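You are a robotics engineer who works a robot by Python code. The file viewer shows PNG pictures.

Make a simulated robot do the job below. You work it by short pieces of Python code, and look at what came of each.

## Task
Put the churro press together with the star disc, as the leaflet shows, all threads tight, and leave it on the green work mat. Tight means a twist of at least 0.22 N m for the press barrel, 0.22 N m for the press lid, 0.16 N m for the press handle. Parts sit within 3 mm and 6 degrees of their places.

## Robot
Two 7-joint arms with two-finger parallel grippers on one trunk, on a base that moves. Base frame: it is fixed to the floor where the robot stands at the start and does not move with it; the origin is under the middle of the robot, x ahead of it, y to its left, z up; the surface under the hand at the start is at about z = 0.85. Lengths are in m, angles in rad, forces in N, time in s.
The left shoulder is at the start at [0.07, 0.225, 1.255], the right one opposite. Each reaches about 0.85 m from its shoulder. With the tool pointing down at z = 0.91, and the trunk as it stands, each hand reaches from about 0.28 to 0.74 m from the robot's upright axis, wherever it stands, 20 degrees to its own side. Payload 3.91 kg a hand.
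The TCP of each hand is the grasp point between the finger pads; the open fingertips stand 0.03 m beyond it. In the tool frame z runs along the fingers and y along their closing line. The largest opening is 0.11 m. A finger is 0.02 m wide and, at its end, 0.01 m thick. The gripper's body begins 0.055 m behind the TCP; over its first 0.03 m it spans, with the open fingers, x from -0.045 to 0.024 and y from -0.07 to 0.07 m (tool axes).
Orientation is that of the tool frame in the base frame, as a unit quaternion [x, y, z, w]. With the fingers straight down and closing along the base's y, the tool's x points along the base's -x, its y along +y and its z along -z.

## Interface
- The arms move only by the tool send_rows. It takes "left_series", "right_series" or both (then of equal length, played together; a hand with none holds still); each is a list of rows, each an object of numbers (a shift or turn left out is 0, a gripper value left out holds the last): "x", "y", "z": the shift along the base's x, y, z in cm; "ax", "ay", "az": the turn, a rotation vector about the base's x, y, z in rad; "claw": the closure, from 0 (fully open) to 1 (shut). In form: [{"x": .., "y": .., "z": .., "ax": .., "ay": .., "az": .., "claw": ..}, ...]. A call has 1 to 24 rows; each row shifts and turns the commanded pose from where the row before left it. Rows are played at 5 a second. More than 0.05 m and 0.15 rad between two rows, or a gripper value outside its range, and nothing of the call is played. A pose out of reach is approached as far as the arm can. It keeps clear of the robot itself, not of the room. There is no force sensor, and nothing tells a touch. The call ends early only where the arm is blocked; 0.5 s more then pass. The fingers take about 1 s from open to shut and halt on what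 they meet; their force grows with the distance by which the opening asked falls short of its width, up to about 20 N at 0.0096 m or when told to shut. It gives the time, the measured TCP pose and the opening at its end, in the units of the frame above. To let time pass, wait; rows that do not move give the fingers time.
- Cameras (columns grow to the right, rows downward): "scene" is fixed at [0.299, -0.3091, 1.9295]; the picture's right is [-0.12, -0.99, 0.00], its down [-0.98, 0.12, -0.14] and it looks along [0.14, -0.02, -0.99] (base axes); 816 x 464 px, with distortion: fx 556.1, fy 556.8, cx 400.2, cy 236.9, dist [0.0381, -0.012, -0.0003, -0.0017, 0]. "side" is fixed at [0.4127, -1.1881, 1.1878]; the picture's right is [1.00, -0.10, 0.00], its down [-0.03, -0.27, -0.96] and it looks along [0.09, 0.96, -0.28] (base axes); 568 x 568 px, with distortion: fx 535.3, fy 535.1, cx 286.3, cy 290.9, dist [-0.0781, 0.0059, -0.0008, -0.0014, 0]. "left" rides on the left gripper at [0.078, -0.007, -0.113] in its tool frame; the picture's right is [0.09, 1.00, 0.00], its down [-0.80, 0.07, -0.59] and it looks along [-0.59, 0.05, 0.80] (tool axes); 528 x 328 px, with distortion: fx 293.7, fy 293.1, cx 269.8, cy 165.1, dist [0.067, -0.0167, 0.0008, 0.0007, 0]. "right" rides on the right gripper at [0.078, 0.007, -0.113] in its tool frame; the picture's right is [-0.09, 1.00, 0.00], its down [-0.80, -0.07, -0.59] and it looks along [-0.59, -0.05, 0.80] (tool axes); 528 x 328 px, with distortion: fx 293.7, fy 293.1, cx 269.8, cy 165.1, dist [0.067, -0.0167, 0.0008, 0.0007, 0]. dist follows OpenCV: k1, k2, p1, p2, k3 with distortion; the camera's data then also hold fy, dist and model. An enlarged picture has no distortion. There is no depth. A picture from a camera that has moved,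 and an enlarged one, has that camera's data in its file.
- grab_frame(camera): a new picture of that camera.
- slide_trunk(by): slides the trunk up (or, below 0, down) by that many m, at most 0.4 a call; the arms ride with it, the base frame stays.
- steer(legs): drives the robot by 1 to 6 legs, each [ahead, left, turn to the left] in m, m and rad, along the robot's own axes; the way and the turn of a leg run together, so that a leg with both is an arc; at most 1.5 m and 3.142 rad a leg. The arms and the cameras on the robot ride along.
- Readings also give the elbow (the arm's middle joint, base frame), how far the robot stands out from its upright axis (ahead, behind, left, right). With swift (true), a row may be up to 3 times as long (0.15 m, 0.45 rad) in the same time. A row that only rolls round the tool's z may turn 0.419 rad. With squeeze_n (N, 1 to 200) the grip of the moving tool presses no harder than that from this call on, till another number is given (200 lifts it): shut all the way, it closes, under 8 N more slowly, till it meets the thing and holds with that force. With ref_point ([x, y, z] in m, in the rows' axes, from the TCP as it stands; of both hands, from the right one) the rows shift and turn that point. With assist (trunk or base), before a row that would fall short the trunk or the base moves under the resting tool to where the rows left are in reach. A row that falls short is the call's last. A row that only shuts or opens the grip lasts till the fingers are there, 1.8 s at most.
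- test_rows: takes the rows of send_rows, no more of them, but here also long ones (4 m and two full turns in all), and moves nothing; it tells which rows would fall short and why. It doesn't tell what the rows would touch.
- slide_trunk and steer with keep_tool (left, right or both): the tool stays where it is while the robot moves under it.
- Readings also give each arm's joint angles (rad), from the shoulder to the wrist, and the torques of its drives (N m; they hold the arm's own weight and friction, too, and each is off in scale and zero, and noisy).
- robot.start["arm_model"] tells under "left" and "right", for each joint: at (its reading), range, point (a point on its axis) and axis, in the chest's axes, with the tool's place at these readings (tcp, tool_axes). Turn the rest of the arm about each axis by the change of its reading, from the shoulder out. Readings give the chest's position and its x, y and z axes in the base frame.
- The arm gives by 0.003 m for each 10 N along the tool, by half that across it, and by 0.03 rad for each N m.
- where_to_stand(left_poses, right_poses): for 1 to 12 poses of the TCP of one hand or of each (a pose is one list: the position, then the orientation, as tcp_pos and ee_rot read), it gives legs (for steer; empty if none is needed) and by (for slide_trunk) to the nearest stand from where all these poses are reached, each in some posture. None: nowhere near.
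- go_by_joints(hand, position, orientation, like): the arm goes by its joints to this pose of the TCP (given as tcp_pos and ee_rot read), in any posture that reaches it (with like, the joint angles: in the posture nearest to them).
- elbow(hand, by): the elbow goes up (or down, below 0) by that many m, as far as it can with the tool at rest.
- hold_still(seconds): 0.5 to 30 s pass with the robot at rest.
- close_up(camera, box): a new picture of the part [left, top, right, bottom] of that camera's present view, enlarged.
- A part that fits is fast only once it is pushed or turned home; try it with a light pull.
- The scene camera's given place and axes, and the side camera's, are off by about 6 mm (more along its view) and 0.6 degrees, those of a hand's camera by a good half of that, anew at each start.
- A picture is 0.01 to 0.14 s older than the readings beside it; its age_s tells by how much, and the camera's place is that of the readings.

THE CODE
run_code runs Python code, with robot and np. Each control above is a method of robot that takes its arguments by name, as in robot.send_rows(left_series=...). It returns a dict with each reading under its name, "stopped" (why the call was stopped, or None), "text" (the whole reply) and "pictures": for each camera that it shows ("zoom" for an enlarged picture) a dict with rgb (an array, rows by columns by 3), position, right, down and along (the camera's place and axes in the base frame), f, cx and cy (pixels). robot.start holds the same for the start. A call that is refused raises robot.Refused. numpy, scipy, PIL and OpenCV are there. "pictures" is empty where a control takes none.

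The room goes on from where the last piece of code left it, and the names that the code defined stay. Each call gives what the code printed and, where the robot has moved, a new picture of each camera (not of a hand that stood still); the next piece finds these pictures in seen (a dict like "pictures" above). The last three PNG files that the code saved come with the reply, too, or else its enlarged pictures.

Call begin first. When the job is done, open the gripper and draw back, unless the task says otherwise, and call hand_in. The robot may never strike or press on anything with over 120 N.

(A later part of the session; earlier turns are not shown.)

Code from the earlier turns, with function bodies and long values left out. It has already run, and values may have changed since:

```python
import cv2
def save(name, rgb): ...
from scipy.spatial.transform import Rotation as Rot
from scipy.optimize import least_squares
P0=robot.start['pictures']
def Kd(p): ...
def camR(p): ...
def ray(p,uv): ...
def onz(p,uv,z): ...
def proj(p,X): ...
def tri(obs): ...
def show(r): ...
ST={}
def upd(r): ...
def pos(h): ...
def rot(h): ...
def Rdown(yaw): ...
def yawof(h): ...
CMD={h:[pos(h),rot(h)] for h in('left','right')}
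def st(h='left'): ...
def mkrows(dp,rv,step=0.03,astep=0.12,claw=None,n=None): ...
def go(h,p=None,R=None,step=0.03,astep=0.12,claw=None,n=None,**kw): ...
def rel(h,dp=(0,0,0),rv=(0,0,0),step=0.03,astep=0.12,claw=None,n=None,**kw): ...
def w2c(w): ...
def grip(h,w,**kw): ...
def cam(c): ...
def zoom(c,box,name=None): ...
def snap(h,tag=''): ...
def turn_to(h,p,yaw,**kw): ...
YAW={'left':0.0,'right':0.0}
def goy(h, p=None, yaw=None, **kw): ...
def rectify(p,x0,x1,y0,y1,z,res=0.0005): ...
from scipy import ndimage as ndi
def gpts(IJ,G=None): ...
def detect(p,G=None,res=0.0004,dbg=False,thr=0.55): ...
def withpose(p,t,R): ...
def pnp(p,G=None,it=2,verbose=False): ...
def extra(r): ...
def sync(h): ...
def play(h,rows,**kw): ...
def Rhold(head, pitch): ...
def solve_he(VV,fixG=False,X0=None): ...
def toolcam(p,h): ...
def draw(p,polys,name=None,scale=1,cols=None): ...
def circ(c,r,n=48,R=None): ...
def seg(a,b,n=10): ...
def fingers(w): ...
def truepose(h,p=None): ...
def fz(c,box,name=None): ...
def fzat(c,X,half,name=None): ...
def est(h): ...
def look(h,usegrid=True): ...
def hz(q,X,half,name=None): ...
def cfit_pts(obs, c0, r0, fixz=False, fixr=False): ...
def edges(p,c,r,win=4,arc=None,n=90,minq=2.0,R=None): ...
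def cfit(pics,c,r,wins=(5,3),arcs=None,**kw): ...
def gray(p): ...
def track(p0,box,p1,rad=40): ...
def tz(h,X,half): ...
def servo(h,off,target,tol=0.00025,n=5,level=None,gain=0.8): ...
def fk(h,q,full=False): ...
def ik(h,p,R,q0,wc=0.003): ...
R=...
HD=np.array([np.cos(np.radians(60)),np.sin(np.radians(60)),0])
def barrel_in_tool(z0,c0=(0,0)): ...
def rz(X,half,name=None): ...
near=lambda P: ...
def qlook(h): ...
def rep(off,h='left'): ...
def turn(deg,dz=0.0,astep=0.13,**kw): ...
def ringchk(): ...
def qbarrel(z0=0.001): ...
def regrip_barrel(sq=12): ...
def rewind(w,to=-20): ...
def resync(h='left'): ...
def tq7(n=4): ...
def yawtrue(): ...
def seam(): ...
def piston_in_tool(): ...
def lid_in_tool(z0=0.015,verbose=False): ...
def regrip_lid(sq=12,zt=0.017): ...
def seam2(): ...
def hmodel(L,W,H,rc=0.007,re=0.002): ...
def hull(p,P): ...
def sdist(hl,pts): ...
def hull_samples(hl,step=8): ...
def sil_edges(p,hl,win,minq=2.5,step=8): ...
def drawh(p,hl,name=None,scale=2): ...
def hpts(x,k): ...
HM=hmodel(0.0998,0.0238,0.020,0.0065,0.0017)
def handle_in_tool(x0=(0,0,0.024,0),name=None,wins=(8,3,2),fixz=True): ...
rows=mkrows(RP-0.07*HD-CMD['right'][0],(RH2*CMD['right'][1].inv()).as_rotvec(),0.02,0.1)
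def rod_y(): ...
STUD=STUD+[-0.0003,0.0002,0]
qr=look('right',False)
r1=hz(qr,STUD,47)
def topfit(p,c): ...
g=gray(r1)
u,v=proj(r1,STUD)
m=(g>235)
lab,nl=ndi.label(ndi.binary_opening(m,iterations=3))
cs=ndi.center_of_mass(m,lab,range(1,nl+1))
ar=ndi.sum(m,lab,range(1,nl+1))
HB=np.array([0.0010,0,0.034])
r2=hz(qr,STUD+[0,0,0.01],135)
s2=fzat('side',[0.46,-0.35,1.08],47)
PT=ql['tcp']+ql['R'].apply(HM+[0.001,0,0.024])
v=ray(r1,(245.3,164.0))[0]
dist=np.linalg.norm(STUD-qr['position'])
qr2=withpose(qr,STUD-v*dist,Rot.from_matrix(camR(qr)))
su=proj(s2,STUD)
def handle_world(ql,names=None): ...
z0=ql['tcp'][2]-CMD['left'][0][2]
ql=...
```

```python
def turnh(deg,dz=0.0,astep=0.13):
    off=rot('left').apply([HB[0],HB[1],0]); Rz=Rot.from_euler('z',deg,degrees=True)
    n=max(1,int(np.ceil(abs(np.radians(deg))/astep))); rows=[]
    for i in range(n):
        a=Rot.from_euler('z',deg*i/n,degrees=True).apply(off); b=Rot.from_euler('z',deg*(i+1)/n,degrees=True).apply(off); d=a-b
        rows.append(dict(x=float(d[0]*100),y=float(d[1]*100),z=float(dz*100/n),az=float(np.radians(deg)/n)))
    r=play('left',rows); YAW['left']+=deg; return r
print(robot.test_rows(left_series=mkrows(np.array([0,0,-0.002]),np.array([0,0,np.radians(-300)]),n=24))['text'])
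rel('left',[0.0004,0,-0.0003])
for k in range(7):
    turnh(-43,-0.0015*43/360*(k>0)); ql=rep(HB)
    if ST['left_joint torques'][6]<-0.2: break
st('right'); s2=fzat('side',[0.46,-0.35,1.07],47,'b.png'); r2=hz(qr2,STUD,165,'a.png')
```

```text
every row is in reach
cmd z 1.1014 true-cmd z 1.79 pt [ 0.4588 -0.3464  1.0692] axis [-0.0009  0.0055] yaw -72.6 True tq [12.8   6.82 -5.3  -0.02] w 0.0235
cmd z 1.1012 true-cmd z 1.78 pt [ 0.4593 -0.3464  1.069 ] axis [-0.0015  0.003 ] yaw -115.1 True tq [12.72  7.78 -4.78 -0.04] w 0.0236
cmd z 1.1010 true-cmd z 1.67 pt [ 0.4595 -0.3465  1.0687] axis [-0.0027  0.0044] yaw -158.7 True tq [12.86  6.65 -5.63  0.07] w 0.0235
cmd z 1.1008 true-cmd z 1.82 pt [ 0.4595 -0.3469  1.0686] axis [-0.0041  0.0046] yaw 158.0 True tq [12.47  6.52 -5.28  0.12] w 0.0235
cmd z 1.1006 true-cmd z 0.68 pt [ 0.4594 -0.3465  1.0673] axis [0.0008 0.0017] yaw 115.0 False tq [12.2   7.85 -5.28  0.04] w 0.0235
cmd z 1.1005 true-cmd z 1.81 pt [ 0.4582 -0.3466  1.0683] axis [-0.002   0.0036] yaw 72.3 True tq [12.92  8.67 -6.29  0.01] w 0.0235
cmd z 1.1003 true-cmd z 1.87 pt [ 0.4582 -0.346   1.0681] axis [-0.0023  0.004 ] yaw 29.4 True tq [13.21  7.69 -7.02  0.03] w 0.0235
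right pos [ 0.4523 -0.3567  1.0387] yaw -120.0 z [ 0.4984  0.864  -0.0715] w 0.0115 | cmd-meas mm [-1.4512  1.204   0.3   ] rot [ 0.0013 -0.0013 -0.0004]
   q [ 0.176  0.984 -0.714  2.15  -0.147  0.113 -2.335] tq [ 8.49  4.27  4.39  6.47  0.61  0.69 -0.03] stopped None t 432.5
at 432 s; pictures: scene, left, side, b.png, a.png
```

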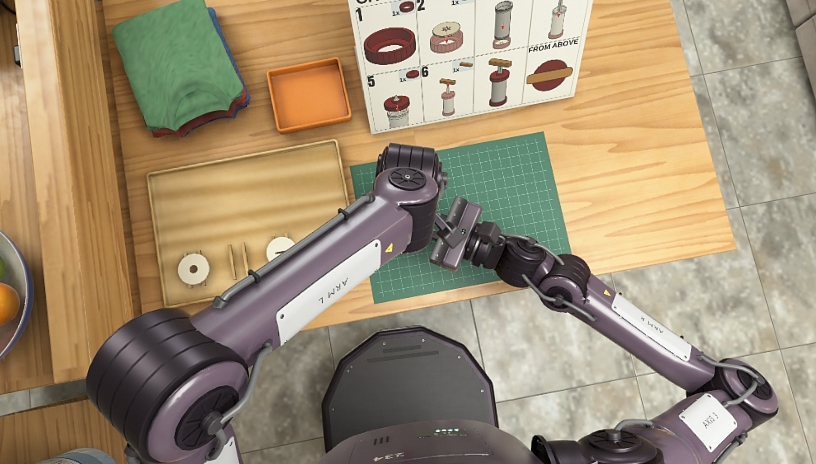

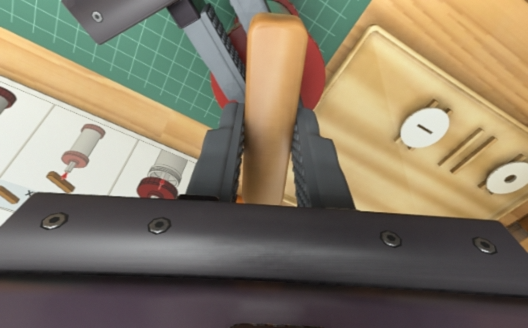

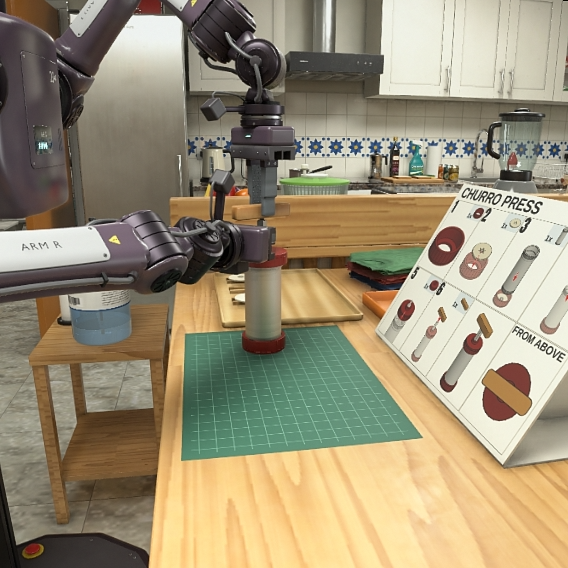

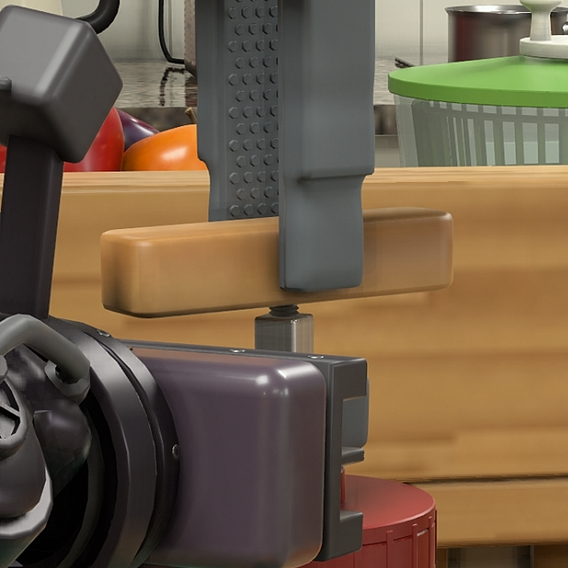

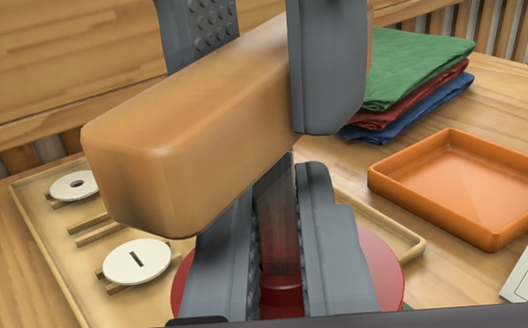

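```python
rel('left',[0,0,0.0037],n=2); ql=rep(HB); s3=fzat('side',[0.46,-0.35,1.07],47); print('handle moved px',track(s2,(95,222,200,322),s3),'rod',track(s2,(250,312,320,345),s3))
rel('left',[0,0,-0.0017]); ql=rep(HB)
grip('left',0.038); resync()
rel('left',[0,0,0.023],step=0.012); turn(180,astep=0.3); resync(); ql=rep(HB)
hx=handle_in_tool((0,0,0.047,0),name='a.png',wins=(12,4,2)); s3=fzat('side',[0.46,-0.35,1.07],47,'b.png')
```

```text
cmd z 1.1040 true-cmd z -1.84 pt [ 0.4583 -0.3458  1.0681] axis [-0.0029  0.0031] yaw 29.0 True tq [15.91  9.48 -8.1   0.05] w 0.0235
handle moved px (array([ 0.498 , -0.7708]), np.float32(0.99185485)) rod (array([ 0.7315, -0.2606]), np.float32(0.98448896))
cmd z 1.1023 true-cmd z 0.35 pt [ 0.4584 -0.3459  1.0686] axis [-0.0029  0.0044] yaw 29.0 True tq [14.71  9.02 -8.33  0.08] w 0.0235
cmd z 1.1263 true-cmd z -0.02 pt [ 0.4611 -0.3462  1.0923] axis [-0.0049 -0.0026] yaw -151.3 True tq [15.62  6.19 -5.54  0.08] w 0.0379
handle in tool [ 42.0277  -1.3637  47.0093 -10.6574] 47 0.2405011404842412
at 438 s; pictures: scene, left, side, a.png, b.png
```

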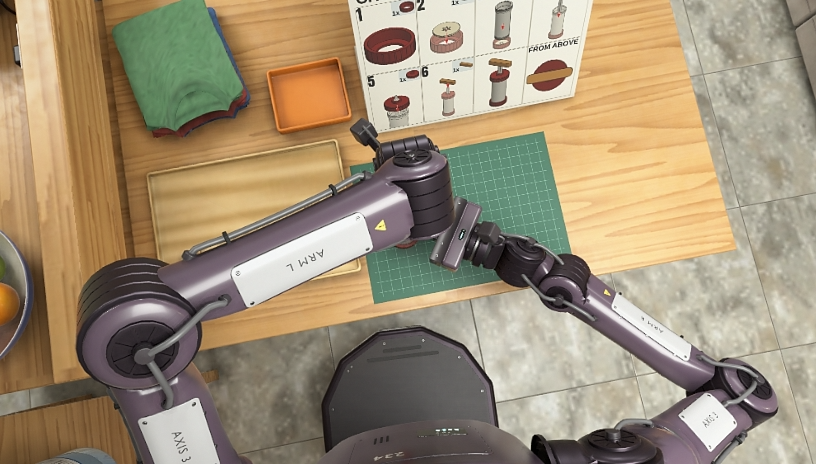

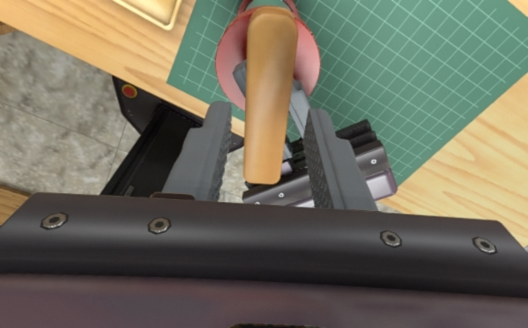

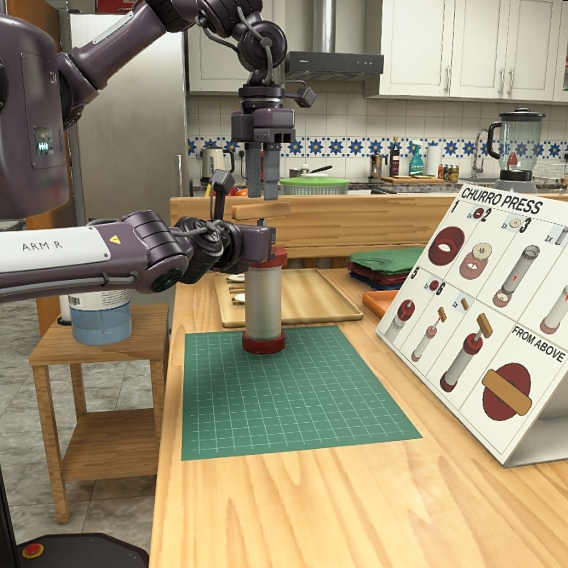

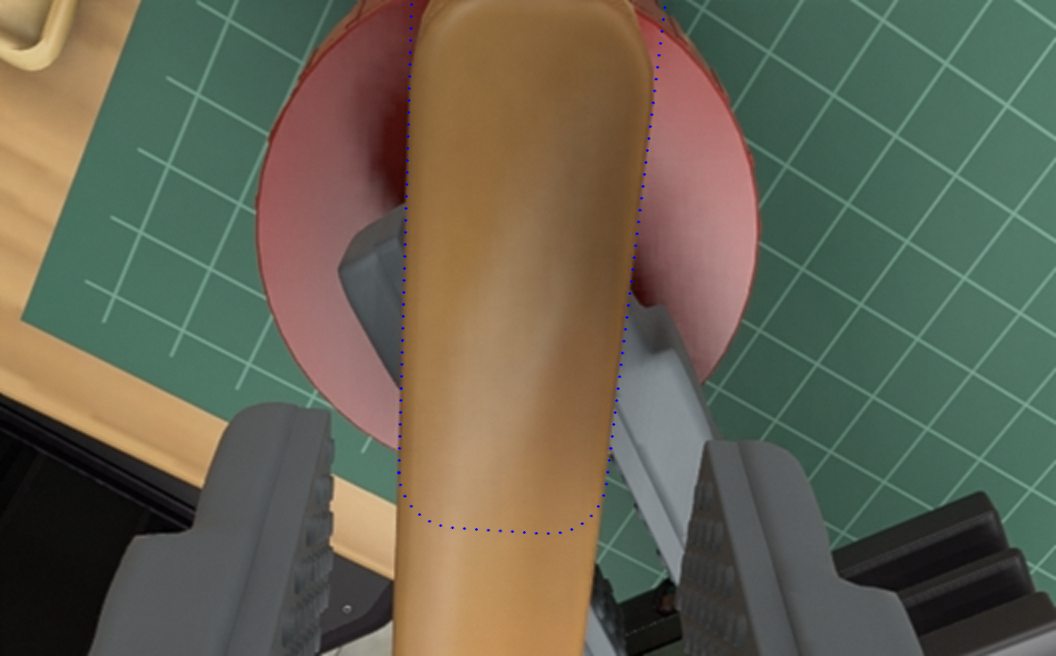

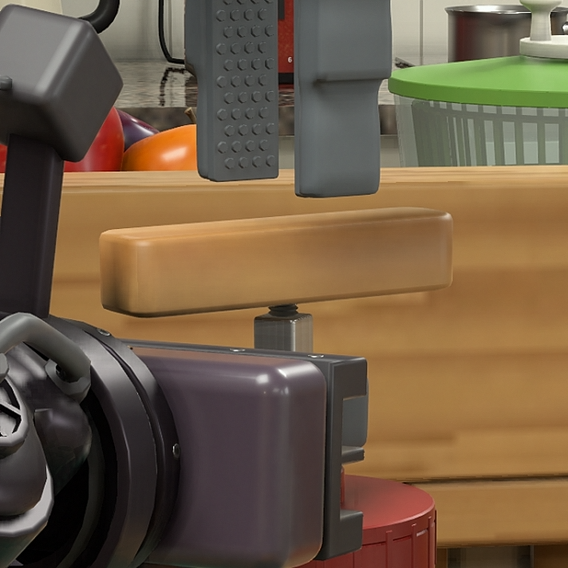

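```python
AX=np.array([0.4589,-0.3463]); HB=np.array([0,0,0.034]); HTOT=301.0; HZ=1.0681
def handle_y(z0):
    t1=tz('left',[0.034,0,z0-0.004],110); x=np.array([0,0,z0,0],float)
    pts=lambda x:x[:3]+Rot.from_euler('z',x[3]).apply(HM)
    for w in(10,4,2):
        o=sil_edges(t1,hull(t1,pts(x)),w,step=5)
        X=onz(t1,o,x[2]-0.008); o=o[(X[:,0]>0.014)]
        f=lambda y:np.r_[sdist(hull(t1,pts(y)),o),(y[2]-z0)*3e3,y[0]*500,y[3]*10]
        s=least_squares(f,x,x_scale=0.001,loss='cauchy',f_scale=0.7); x=s.x
    return x
def regrip_handle():
    q=qlook('left'); e=np.r_[AX-q['tcp'][:2],0]; rel('left',e)
    q=qlook('left'); e=np.r_[AX-q['tcp'][:2],HZ+0.034-q['tcp'][2]]; assert np.abs(e[:2]).max()<0.003 and -0.03<e[2]<-0.015, e
    x=handle_y(0.024-e[2]); assert abs(x[1])<0.003 and abs(x[3])<0.1, x
    rel('left',e*[0.7,0.7,1],step=0.012)
    x=handle_y(0.024); print('regrip: in tool',x*1e3)
    if np.abs(x[:2]).max()>0.0005 or abs(x[3])>0.015:
        assert np.abs(x[:2]).max()<0.003
        rel('left',rot('left').apply([x[0],x[1],0])*0.8,[0,0,-x[3]*0.7]); YAW['left']-=np.degrees(x[3]*0.7)
    grip('left',0.028); grip('left',0.0,squeeze_n=200); resync()
    x=handle_y(0.024); print('   held',x*1e3); return x
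def stroke(total,step=30,thr=-0.13):
    global HTOT,HZ
    n=int(round(total/step))
    for k in range(n):
        turnh(-total/n,-0.00135*total/n/360); HTOT+=total/n
        t=ST['left_joint torques'][6]
        if t<-0.08: t=tq7(3).mean()
        if t<thr: print('torque',t,'at',HTOT); ql=rep(HB); return True
    ql=rep(HB); HZ-=0.00135*total/360; return False
def back():
    grip('left',0.038); resync(); rel('left',[0,0,0.023],step=0.012); turn(180,astep=0.3); resync()
regrip_handle(); ql=rep(HB)
hit=stroke(90)
ims=[]
for s in range(2):
    if hit: break
    back(); regrip_handle(); hit=stroke(180); print('total',HTOT,HZ)
s3=fzat('side',[0.46,-0.35,1.07],47,'b.png')
```

```text
regrip: in tool [-0.2625 -0.2273 23.2886 -3.564 ]
   held [ 0.0984 -0.046  23.5747 -3.403 ]
cmd z 1.1021 true-cmd z -0.01 pt [ 0.4576 -0.3467  1.0681] axis [0.0007 0.0023] yaw -151.1 True tq [14.51  6.26 -3.51  0.06] w 0.0236
cmd z 1.1017 true-cmd z 0.19 pt [ 0.4573 -0.3468  1.0679] axis [0.0008 0.0017] yaw 118.8 False tq [15.56  6.92 -6.15  0.  ] w 0.0235
regrip: in tool [ 0.7923 -0.5485 23.0906 -2.3526]
   held [ 0.5462 -0.1186 23.1149 -1.4153]
cmd z 1.1012 true-cmd z -0.24 pt [ 0.4591 -0.3461  1.0669] axis [-0.0011  0.0005] yaw 119.1 False tq [15.16  9.48 -6.81  0.03] w 0.0237
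total 571.0 1.0670875
regrip: in tool [ 0.4492 -0.1168 24.277  -5.9229]
   held [ 0.4072 -0.1481 22.6664 -2.8276]
cmd z 1.0999 true-cmd z 0.41 pt [ 0.459  -0.346   1.0663] axis [0.0011 0.0004] yaw 118.9 False tq [15.24  9.07 -6.87  0.01] w 0.0235
total 751.0 1.0664125
at 478 s; pictures: scene, left, side, b.png
```

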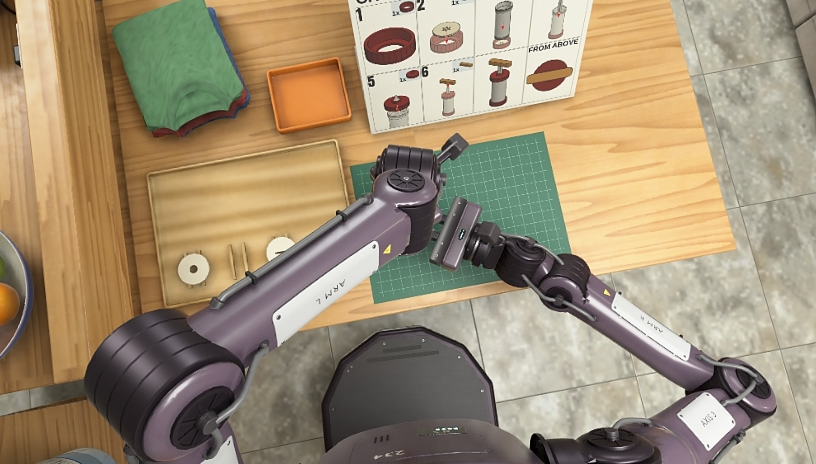

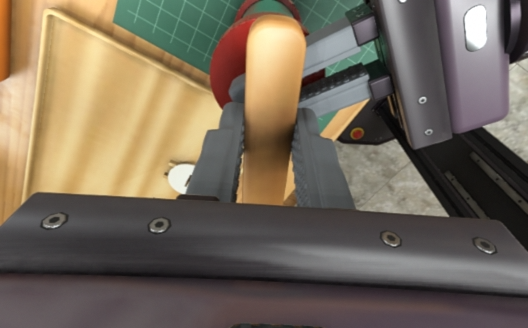

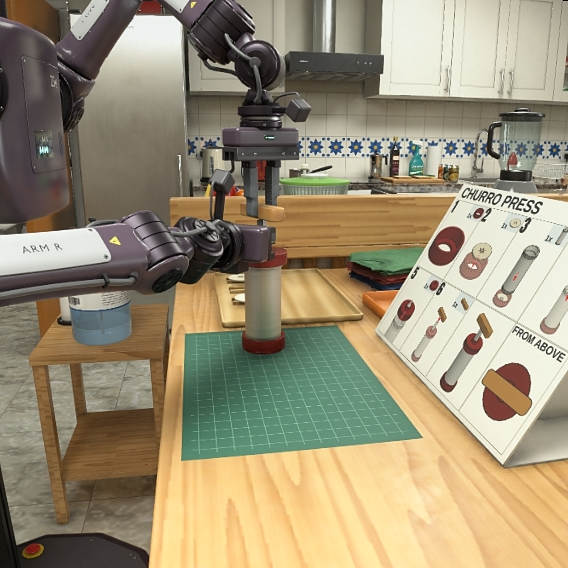

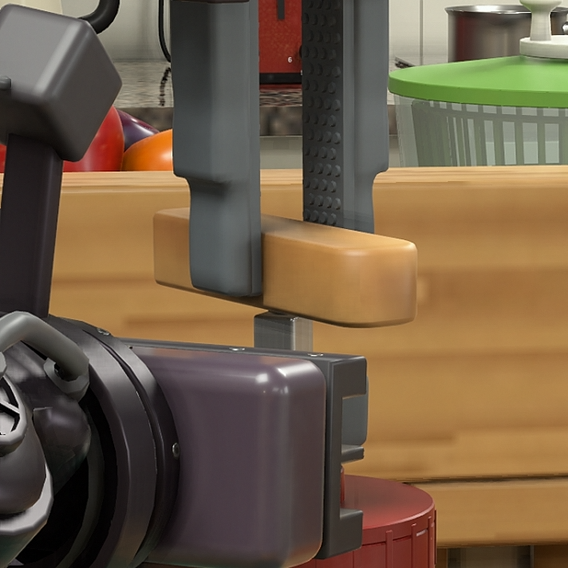

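```python
print('rod',track(s2,(250,322,320,345),s3),'right hand',track(s2,(200,350,370,480),s3),'lid',track(s2,(380,470,445,560),s3))
grip('left',0.038); sa=fzat('side',[0.46,-0.35,1.07],47)
back(); regrip_handle(); hit=stroke(180); print('total',HTOT,HZ)
if not hit: grip('left',0.038)
sb=fzat('side',[0.46,-0.35,1.07],47)
print('handle',track(sa,(385,235,425,332),sb),'lid',track(sa,(380,470,445,560),sb))
save('b.png',np.hstack([cv2.resize(np.asarray(s['rgb'])[250:380,200:380],None,fx=3,fy=3,interpolation=cv2.INTER_CUBIC) for s in(sa,sb)]))
```

```text
rod (array([-0.4571,  2.5141]), np.float32(0.9592858)) right hand (array([-0.2932, -1.8351]), np.float32(0.9839602)) lid (array([-0.6284,  0.0993]), np.float32(0.9609794))
regrip: in tool [ 1.3822 -0.1762 22.6576  0.1239]
   held [ 0.4147 -0.1064 22.4991 -0.3292]
cmd z 1.0993 true-cmd z -0.45 pt [ 0.4586 -0.3455  1.0649] axis [0.0011 0.0004] yaw 119.1 False tq [14.52  8.97 -4.84 -0.04] w 0.0234
total 931.0 1.0657375
handle (array([-13.8754,   0.0708]), np.float32(0.84064287)) lid (array([-0.0593, -0.0121]), np.float32(0.9966073))
at 496 s; pictures: scene, left, side, b.png
```

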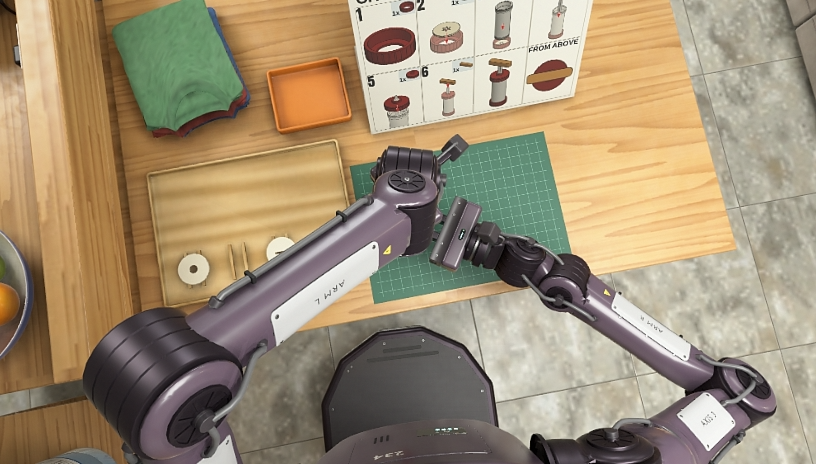

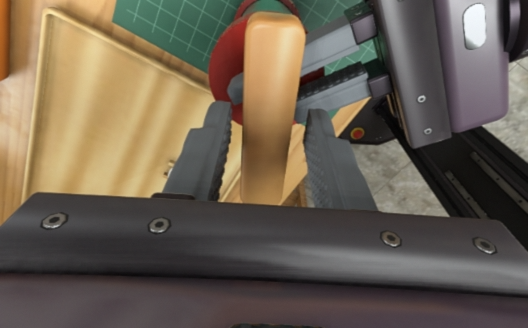

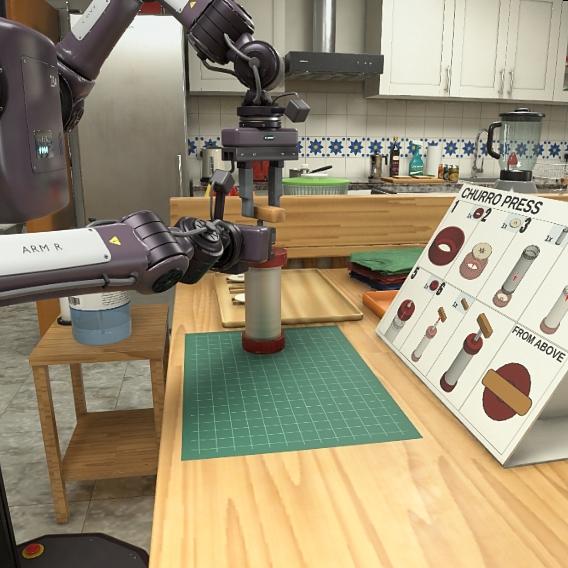

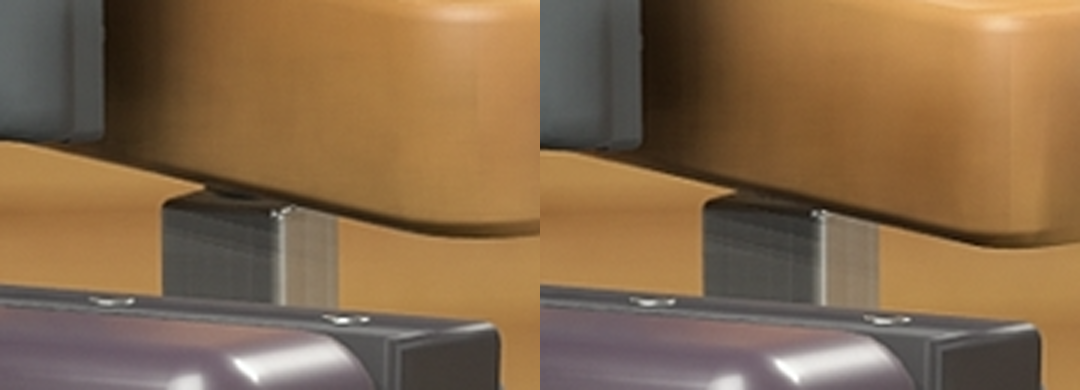

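```python
def stroke(total,step=30,thr=-0.12):
    global HTOT,HZ
    n=int(round(total/step)); ts=[]
    for k in range(n):
        turnh(-total/n,-0.0015*total/n/360); HTOT+=total/n; HZ-=0.0015*total/n/360
        t=ST['left_joint torques'][6]
        if t<-0.07: t=tq7(3).mean()
        ts.append(round(t,2))
        if t<thr: print('torque',ts,'at',HTOT); ql=rep(HB); return True
    print(ts); ql=rep(HB); return False
HZ=1.0653
for s in range(2):
    back(); regrip_handle(); hit=stroke(180); print('total',HTOT,HZ,YAW)
    if hit: break
sb=fzat('side',[0.46,-0.35,1.07],47)
save('b.png',np.hstack([cv2.resize(np.asarray(s['rgb'])[250:380,200:380],None,fx=3,fy=3,interpolation=cv2.INTER_CUBIC) for s in(sa,sb)]))
```

```text
regrip: in tool [ 1.6626 -0.2881 22.1318 -2.7665]
   held [ 0.2161 -0.1764 23.4703 -0.0264]
[0.02, 0.08, 0.03, 0.03, -0.01, -0.01]
cmd z 1.0992 true-cmd z -0.15 pt [ 0.4589 -0.3456  1.0651] axis [ 0.0024 -0.0015] yaw 119.0 False tq [12.92  7.87 -5.26 -0.01] w 0.0238
total 1111.0 1.0645500000000003 {'left': np.float64(-240.79965554040157), 'right': 0.0}
regrip: in tool [ 0.4432  0.404  21.6429 -5.001 ]
   held [ 0.5348 -0.0911 22.0346 -0.6871]
[0.05, 0.03, -0.01, -0.05, -0.04, 0.08]
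cmd z 1.0975 true-cmd z -0.02 pt [ 0.4576 -0.3459  1.0635] axis [0.0003 0.0009] yaw 118.9 False tq [14.01  8.29 -6.37  0.08] w 0.0238
total 1291.0 1.0638000000000007 {'left': np.float64(-240.79965554040157), 'right': 0.0}
at 526 s; pictures: scene, left, side, b.png
```

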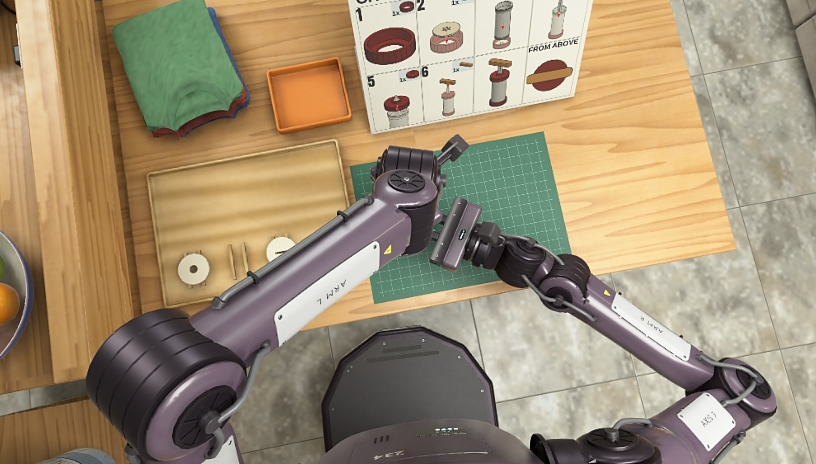

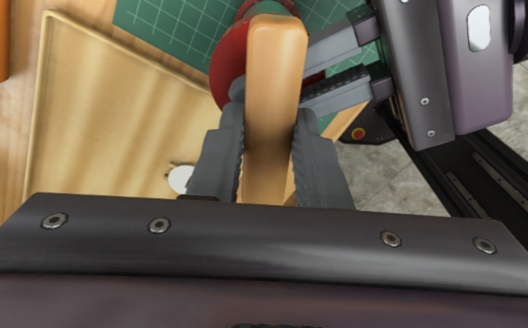

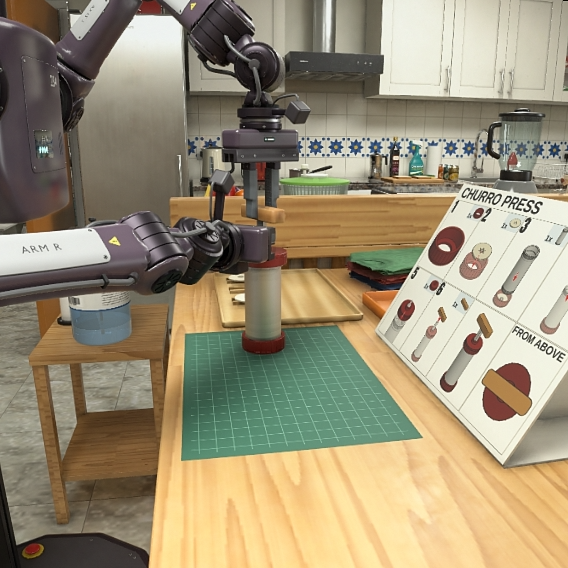

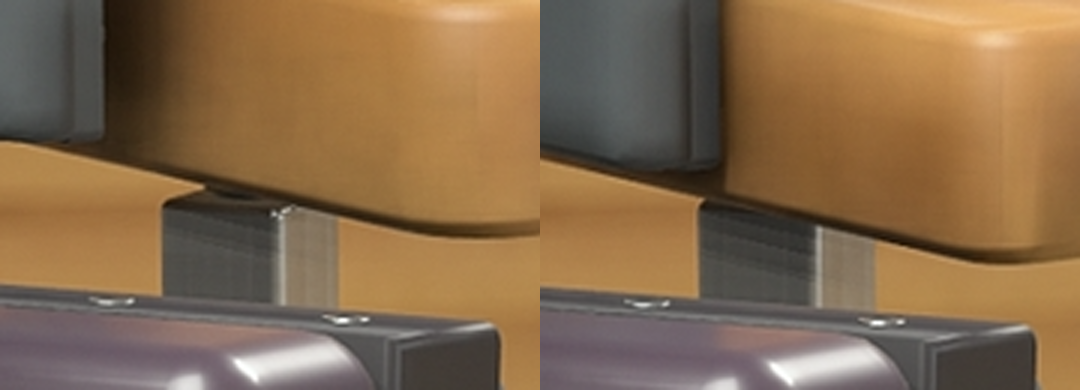

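```python
back(); regrip_handle(); hit=stroke(90)
def rodview():
    a=zoom('right',[215,40,335,200])['rgb']; b=fz('side',[238,195,288,245])['rgb']
    return np.hstack([a,cv2.resize(np.asarray(b),(328,328),interpolation=cv2.INTER_AREA)])
ims=[rodview()]
if not hit:
    for k in range(16):
        turnh(-6,-0.0015*6/360); HTOT+=6; t=tq7(2); print(HTOT,'%.0f'%YAW['left'],t,ST['left_width'],ST['right_width'])
        if t.mean()<-0.13: break
ims.append(rodview()); save('a.png',np.vstack(ims))
```

```text
regrip: in tool [ 0.6684 -0.5159 21.9766  4.592 ]
   held [ 1.0566 -0.1839 22.2268  4.3869]
[0.07, 0.01, -0.03]
cmd z 1.0972 true-cmd z 0.06 pt [ 0.4588 -0.3465  1.0632] axis [-0.0016  0.0038] yaw -151.1 True tq [15.48  7.4  -6.09 -0.03] w 0.0235
1387.0 -157 [0.05 0.04] 0.0235 0.0115
1393.0 -163 [-0.04 -0.06] 0.0235 0.0115
1399.0 -169 [ 0.01 -0.07] 0.0235 0.0115
1405.0 -175 [-0.02 -0.02] 0.0235 0.0115
1411.0 -181 [-0.03  0.07] 0.0235 0.0115
1417.0 -187 [-0.06 -0.07] 0.0235 0.0115
1423.0 -193 [-0.13 -0.12] 0.0235 0.0115
1429.0 -199 [-0.17 -0.21] 0.0235 0.0115
at 546 s; pictures: scene, left, side, a.png
```

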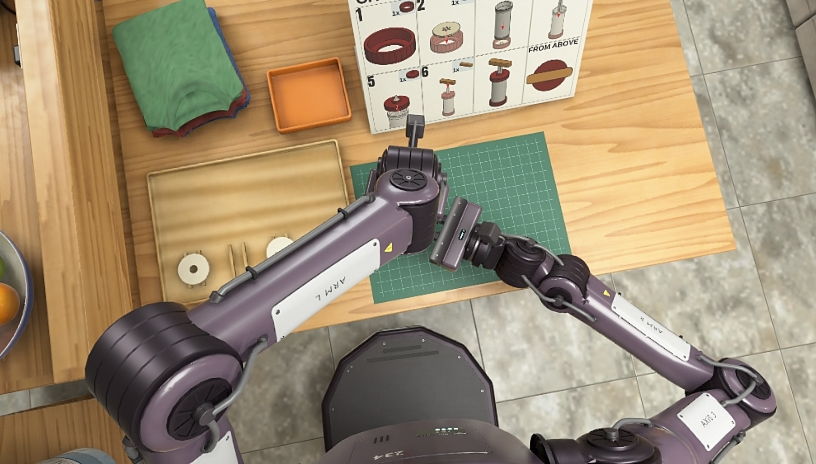

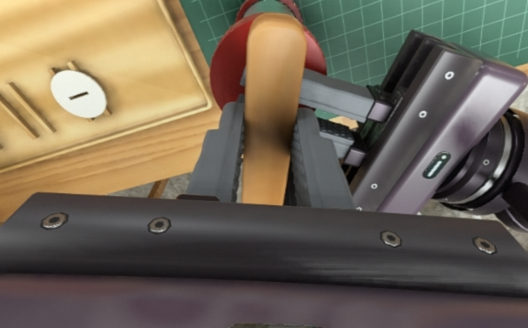

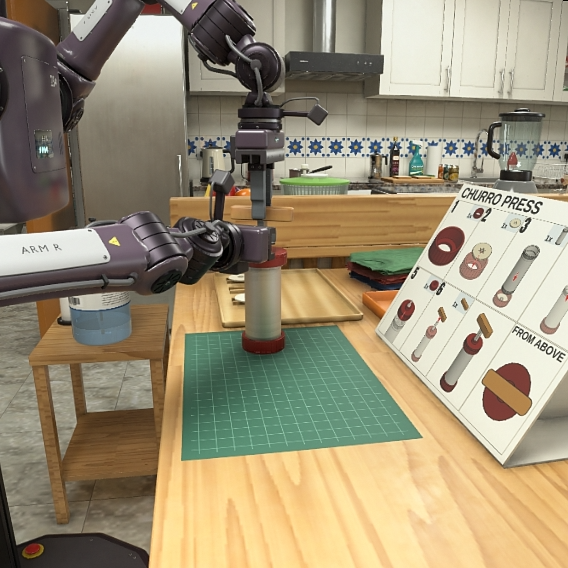

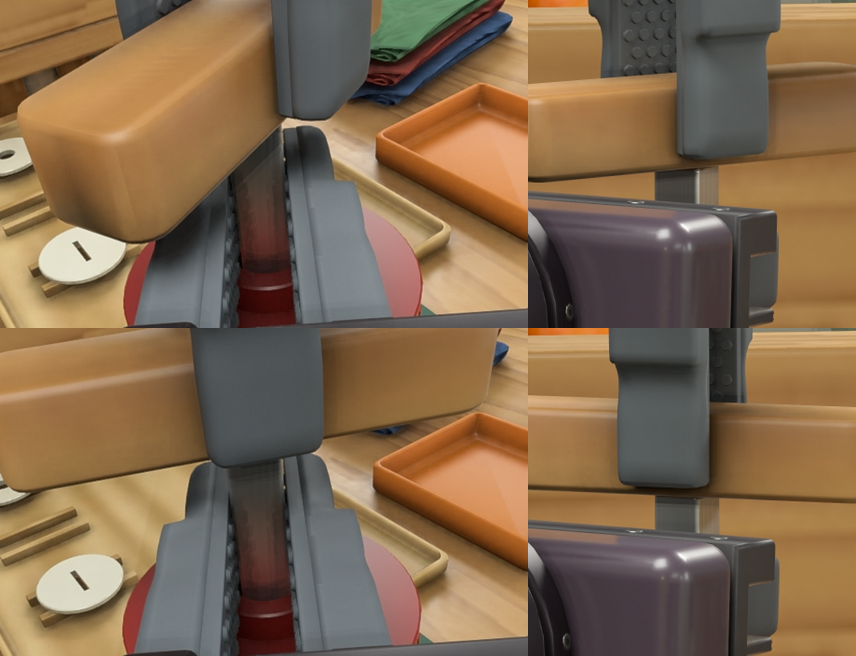

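```python
ims=[rodview()]
for k in range(10):
    turnh(-2.5); HTOT+=2.5; t=tq7(3); x=handle_y(0.0225); print(HTOT,'%.1f'%YAW['left'],t,'%.2f'%t.mean(),ST['left_width'],ST['right_width'],'twist in hand %.1f'%np.degrees(x[3]))
    if t.mean()<-0.36 or ST['right_width']>0.0128 or ST['left_width']>0.0255: break
ims.append(rodview()); save('a.png',np.vstack(ims))
```

```text
1431.5 -201.5 [-0.22 -0.21 -0.26] -0.23 0.0235 0.0115 twist in hand -0.1
1434.0 -204.0 [-0.26 -0.26 -0.17] -0.23 0.0235 0.0115 twist in hand -0.2
1436.5 -206.5 [-0.18 -0.28 -0.25] -0.24 0.0235 0.0115 twist in hand -0.3
1439.0 -209.0 [-0.31 -0.19 -0.23] -0.24 0.0236 0.0116 twist in hand -0.4
1441.5 -211.5 [-0.3  -0.23 -0.18] -0.24 0.0236 0.0116 twist in hand -0.4
1444.0 -214.0 [-0.32 -0.28 -0.31] -0.30 0.0236 0.0118 twist in hand -0.5
1446.5 -216.5 [-0.36 -0.26 -0.37] -0.33 0.0236 0.0121 twist in hand -0.6
1449.0 -219.0 [-0.31 -0.17 -0.21] -0.23 0.0236 0.0126 twist in hand -0.6
1451.5 -221.5 [-0.31 -0.23 -0.19] -0.24 0.0236 0.0128 twist in hand -0.7
1454.0 -224.0 [-0.25 -0.26 -0.24] -0.25 0.0236 0.0135 twist in hand -0.6
at 561 s; pictures: scene, left, side, a.png
```

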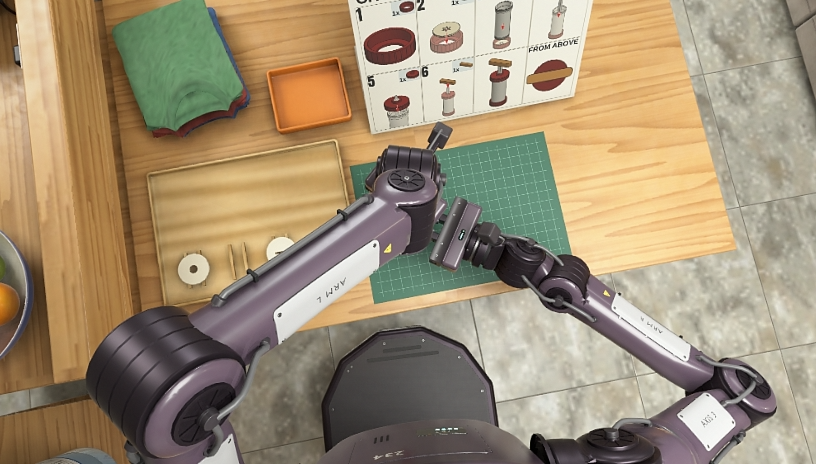

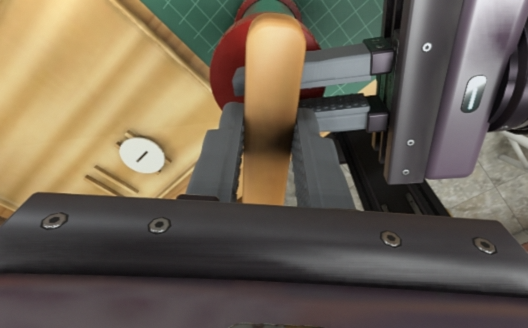

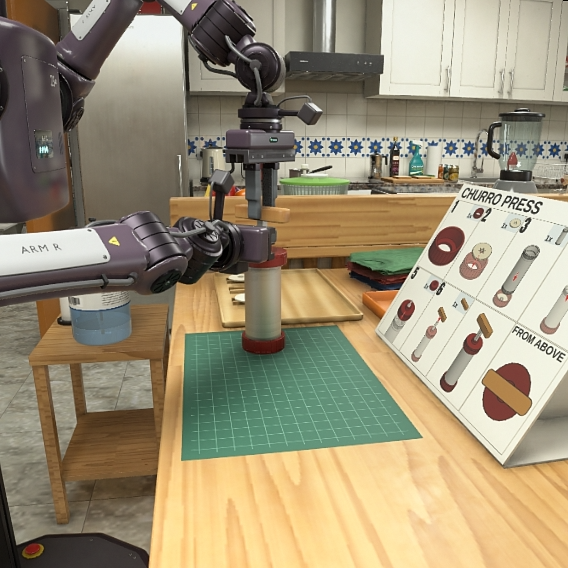

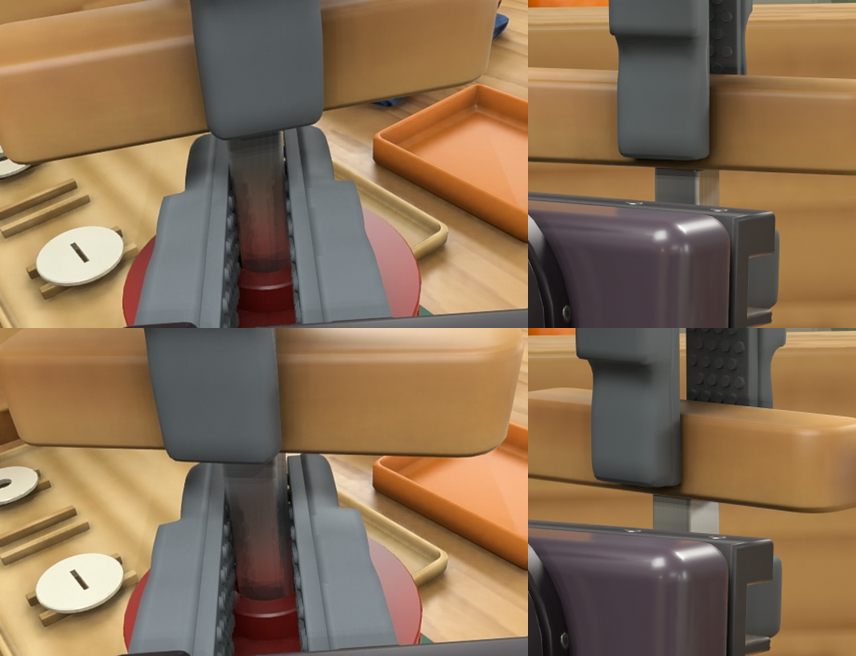

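```python
s0=fzat('side',[0.46,-0.35,0.98],100)
grip('right',0.036); print(tq7(2)); st('right')
grip('left',0.042); resync()
rel('left',[0,0,0.05],step=0.012)
CMD['right'][0]=pos('right'); rel('right',-0.05*HD,step=0.012); rel('right',-0.05*HD+[0,0,0.01],step=0.02); st('right'); st()
s1=fzat('side',[0.46,-0.35,0.98],100,'a.png'); s2=fzat('side',[0.46,-0.35,1.05],47,'b.png')
print('ring moved',track(s0,(230,385,345,450),s1))
```

```text
[0.04 0.05]
right pos [ 0.4538 -0.3558  1.0393] yaw -119.8 z [ 0.4957  0.8658 -0.0689] w 0.0355 | cmd-meas mm [-2.9512  0.304  -0.3   ] rot [-0.0019 -0.0016 -0.0035]
   q [ 0.183  0.99  -0.705  2.161 -0.155  0.106 -2.321] tq [9.15 5.36 5.7  5.81 1.44 0.69 0.  ] stopped None t 562.4
right pos [ 0.403  -0.4423  1.0491] yaw -119.8 z [ 0.4961  0.8654 -0.0709] w 0.0355 | cmd-meas mm [-1.2    -0.9025 -2.3   ] rot [ 0.0001 -0.0021 -0.003 ]
   q [-0.148  1.487 -0.574  2.306  0.23   0.339 -2.168] tq [ 7.1   7.86  5.29  3.94  1.52  0.57 -0.04] stopped None t 567.2
left pos [ 0.4587 -0.3461  1.1463] yaw 135.8 z [-0.0048  0.0041 -1.    ] w 0.0416 | cmd-meas mm [-0.4  0.7  0.1] rot [-0.0047 -0.0063  0.0029]
   q [ 2.557 -0.037 -2.286  1.653 -0.721  0.927 -0.613] tq [13.16  9.33  2.08 -6.21 -0.34  0.09  0.03] stopped None t 567.2
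ring moved (array([-0.0542, -0.0749]), np.float32(0.9707433))
at 567 s; pictures: scene, right, left, side, a.png, b.png
```

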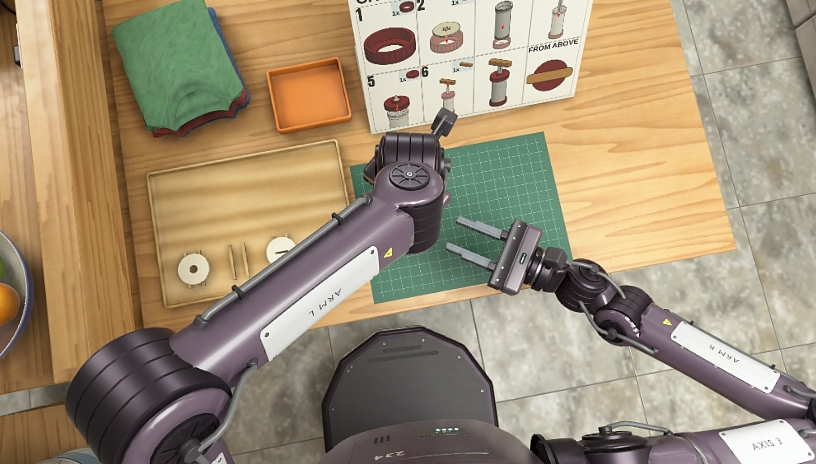

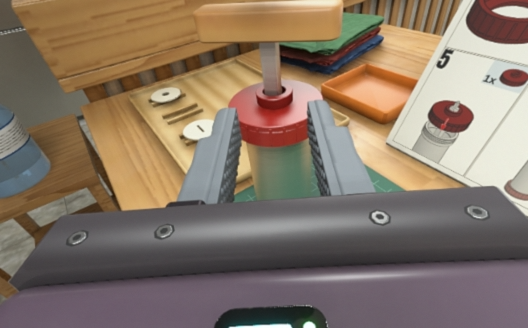

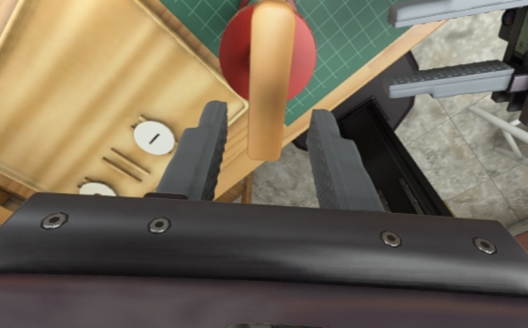

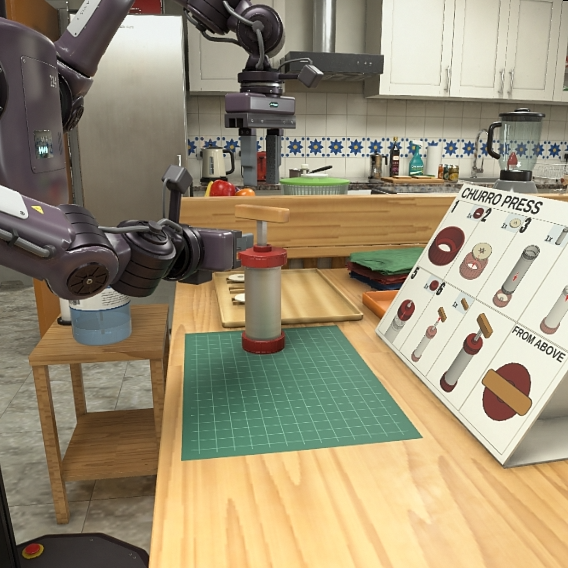

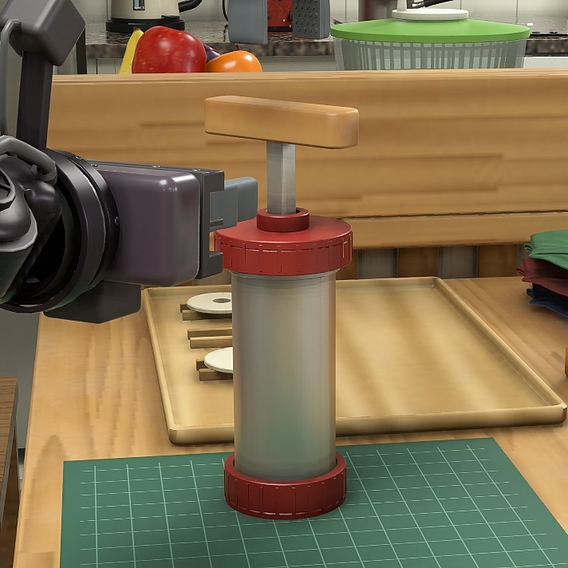

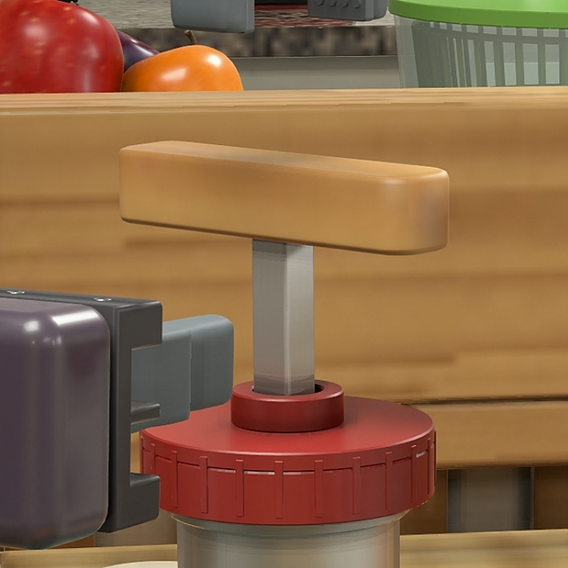

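```python
rel('left',[0,0,0.04],step=0.02,claw=0.0); goy('left',[0.40,0.02,1.22],-120,step=0.03)
rows=mkrows(np.array([0.02,-0.17,0.07]),np.zeros(3),0.02); print(robot.test_rows(right_series=rows)['text'])
rel('right',[0.02,-0.17,0.07],step=0.02,claw=0.0); st(); st('right')
upd(robot.hold_still(seconds=2))
s1=fzat('side',[0.46,-0.35,0.97],95)
R=Rot.from_euler('z',-44.2,degrees=True); x=np.array([0.459,-0.3463,1.0728,0,0])
pts=lambda x:x[:3]+(R*Rot.from_rotvec([0,x[3],x[4]])).apply(HM)
s2=fzat('side',[0.46,-0.35,1.05],47); s3=fzat('scene',[0.46,-0.35,1.07],70)
for w in(7,3,2):
    os=[sil_edges(p,hull(p,pts(x)),w,step=4,minq=2) for p in(s2,s3)]
    s=least_squares(lambda y:np.concatenate([sdist(hull(p,pts(y)),o) for p,o in zip((s2,s3),os)]),x,x_scale=0.001,loss='cauchy',f_scale=0.6); x=s.x
print('handle centre',x[:3],'underside z %.4f (rod shoulder 1.0628)'%(x[2]-0.01),'tilt deg %.2f'%np.degrees(x[3]))
draw(s1,[circ([0.4597,-0.3457,0.8503],0.036),circ([0.4597,-0.3457,0.872],0.036),circ([0.4595,-0.3465,1.0135],0.039)],'a.png',2)
now=cam('scene'); save('b.png',np.hstack([np.asarray(P0['scene']['rgb'])[:330,90:620],np.asarray(now['rgb'])[:330,90:620]]))
for n,b in dict(slot=(264,234,300,270),hole=(176,250,212,288),dish=(264,56,354,134),leaflet=(365,10,580,120),tray=(158,280,200,310)).items(): print(n,track(P0['scene'],b,now,rad=8))
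```

```text
NOTE ['left hand out of reach, approached as far as the arm can: row 12 (row 12: joint 3, 5 at its end (1 is at the shoulder); short by 0.011 m and 0.052 rad)']
STOPPED None
Traceback (most recent call last):
  File "code87", line 2, in <module>
    rel('left',[0,0,0.04],step=0.02,claw=0.0); goy('left',[0.40,0.02,1.22],-120,step=0.03)
                                               ~~~^^^^^^^^^^^^^^^^^^^^^^^^^^^^^^^^^^^^^^^^
  File "code8", line 15, in goy
    r=rel(h,dp,[0,0,d],**kw)
  File "code7", line 42, in rel
    return play(h,mkrows(np.array(dp,float),np.array(rv,float),step,astep,claw,n),**kw)
  File "code12", line 19, in play
    raise RuntimeError('stopped')
RuntimeError: stopped
at 572 s; pictures: scene, left, side
```

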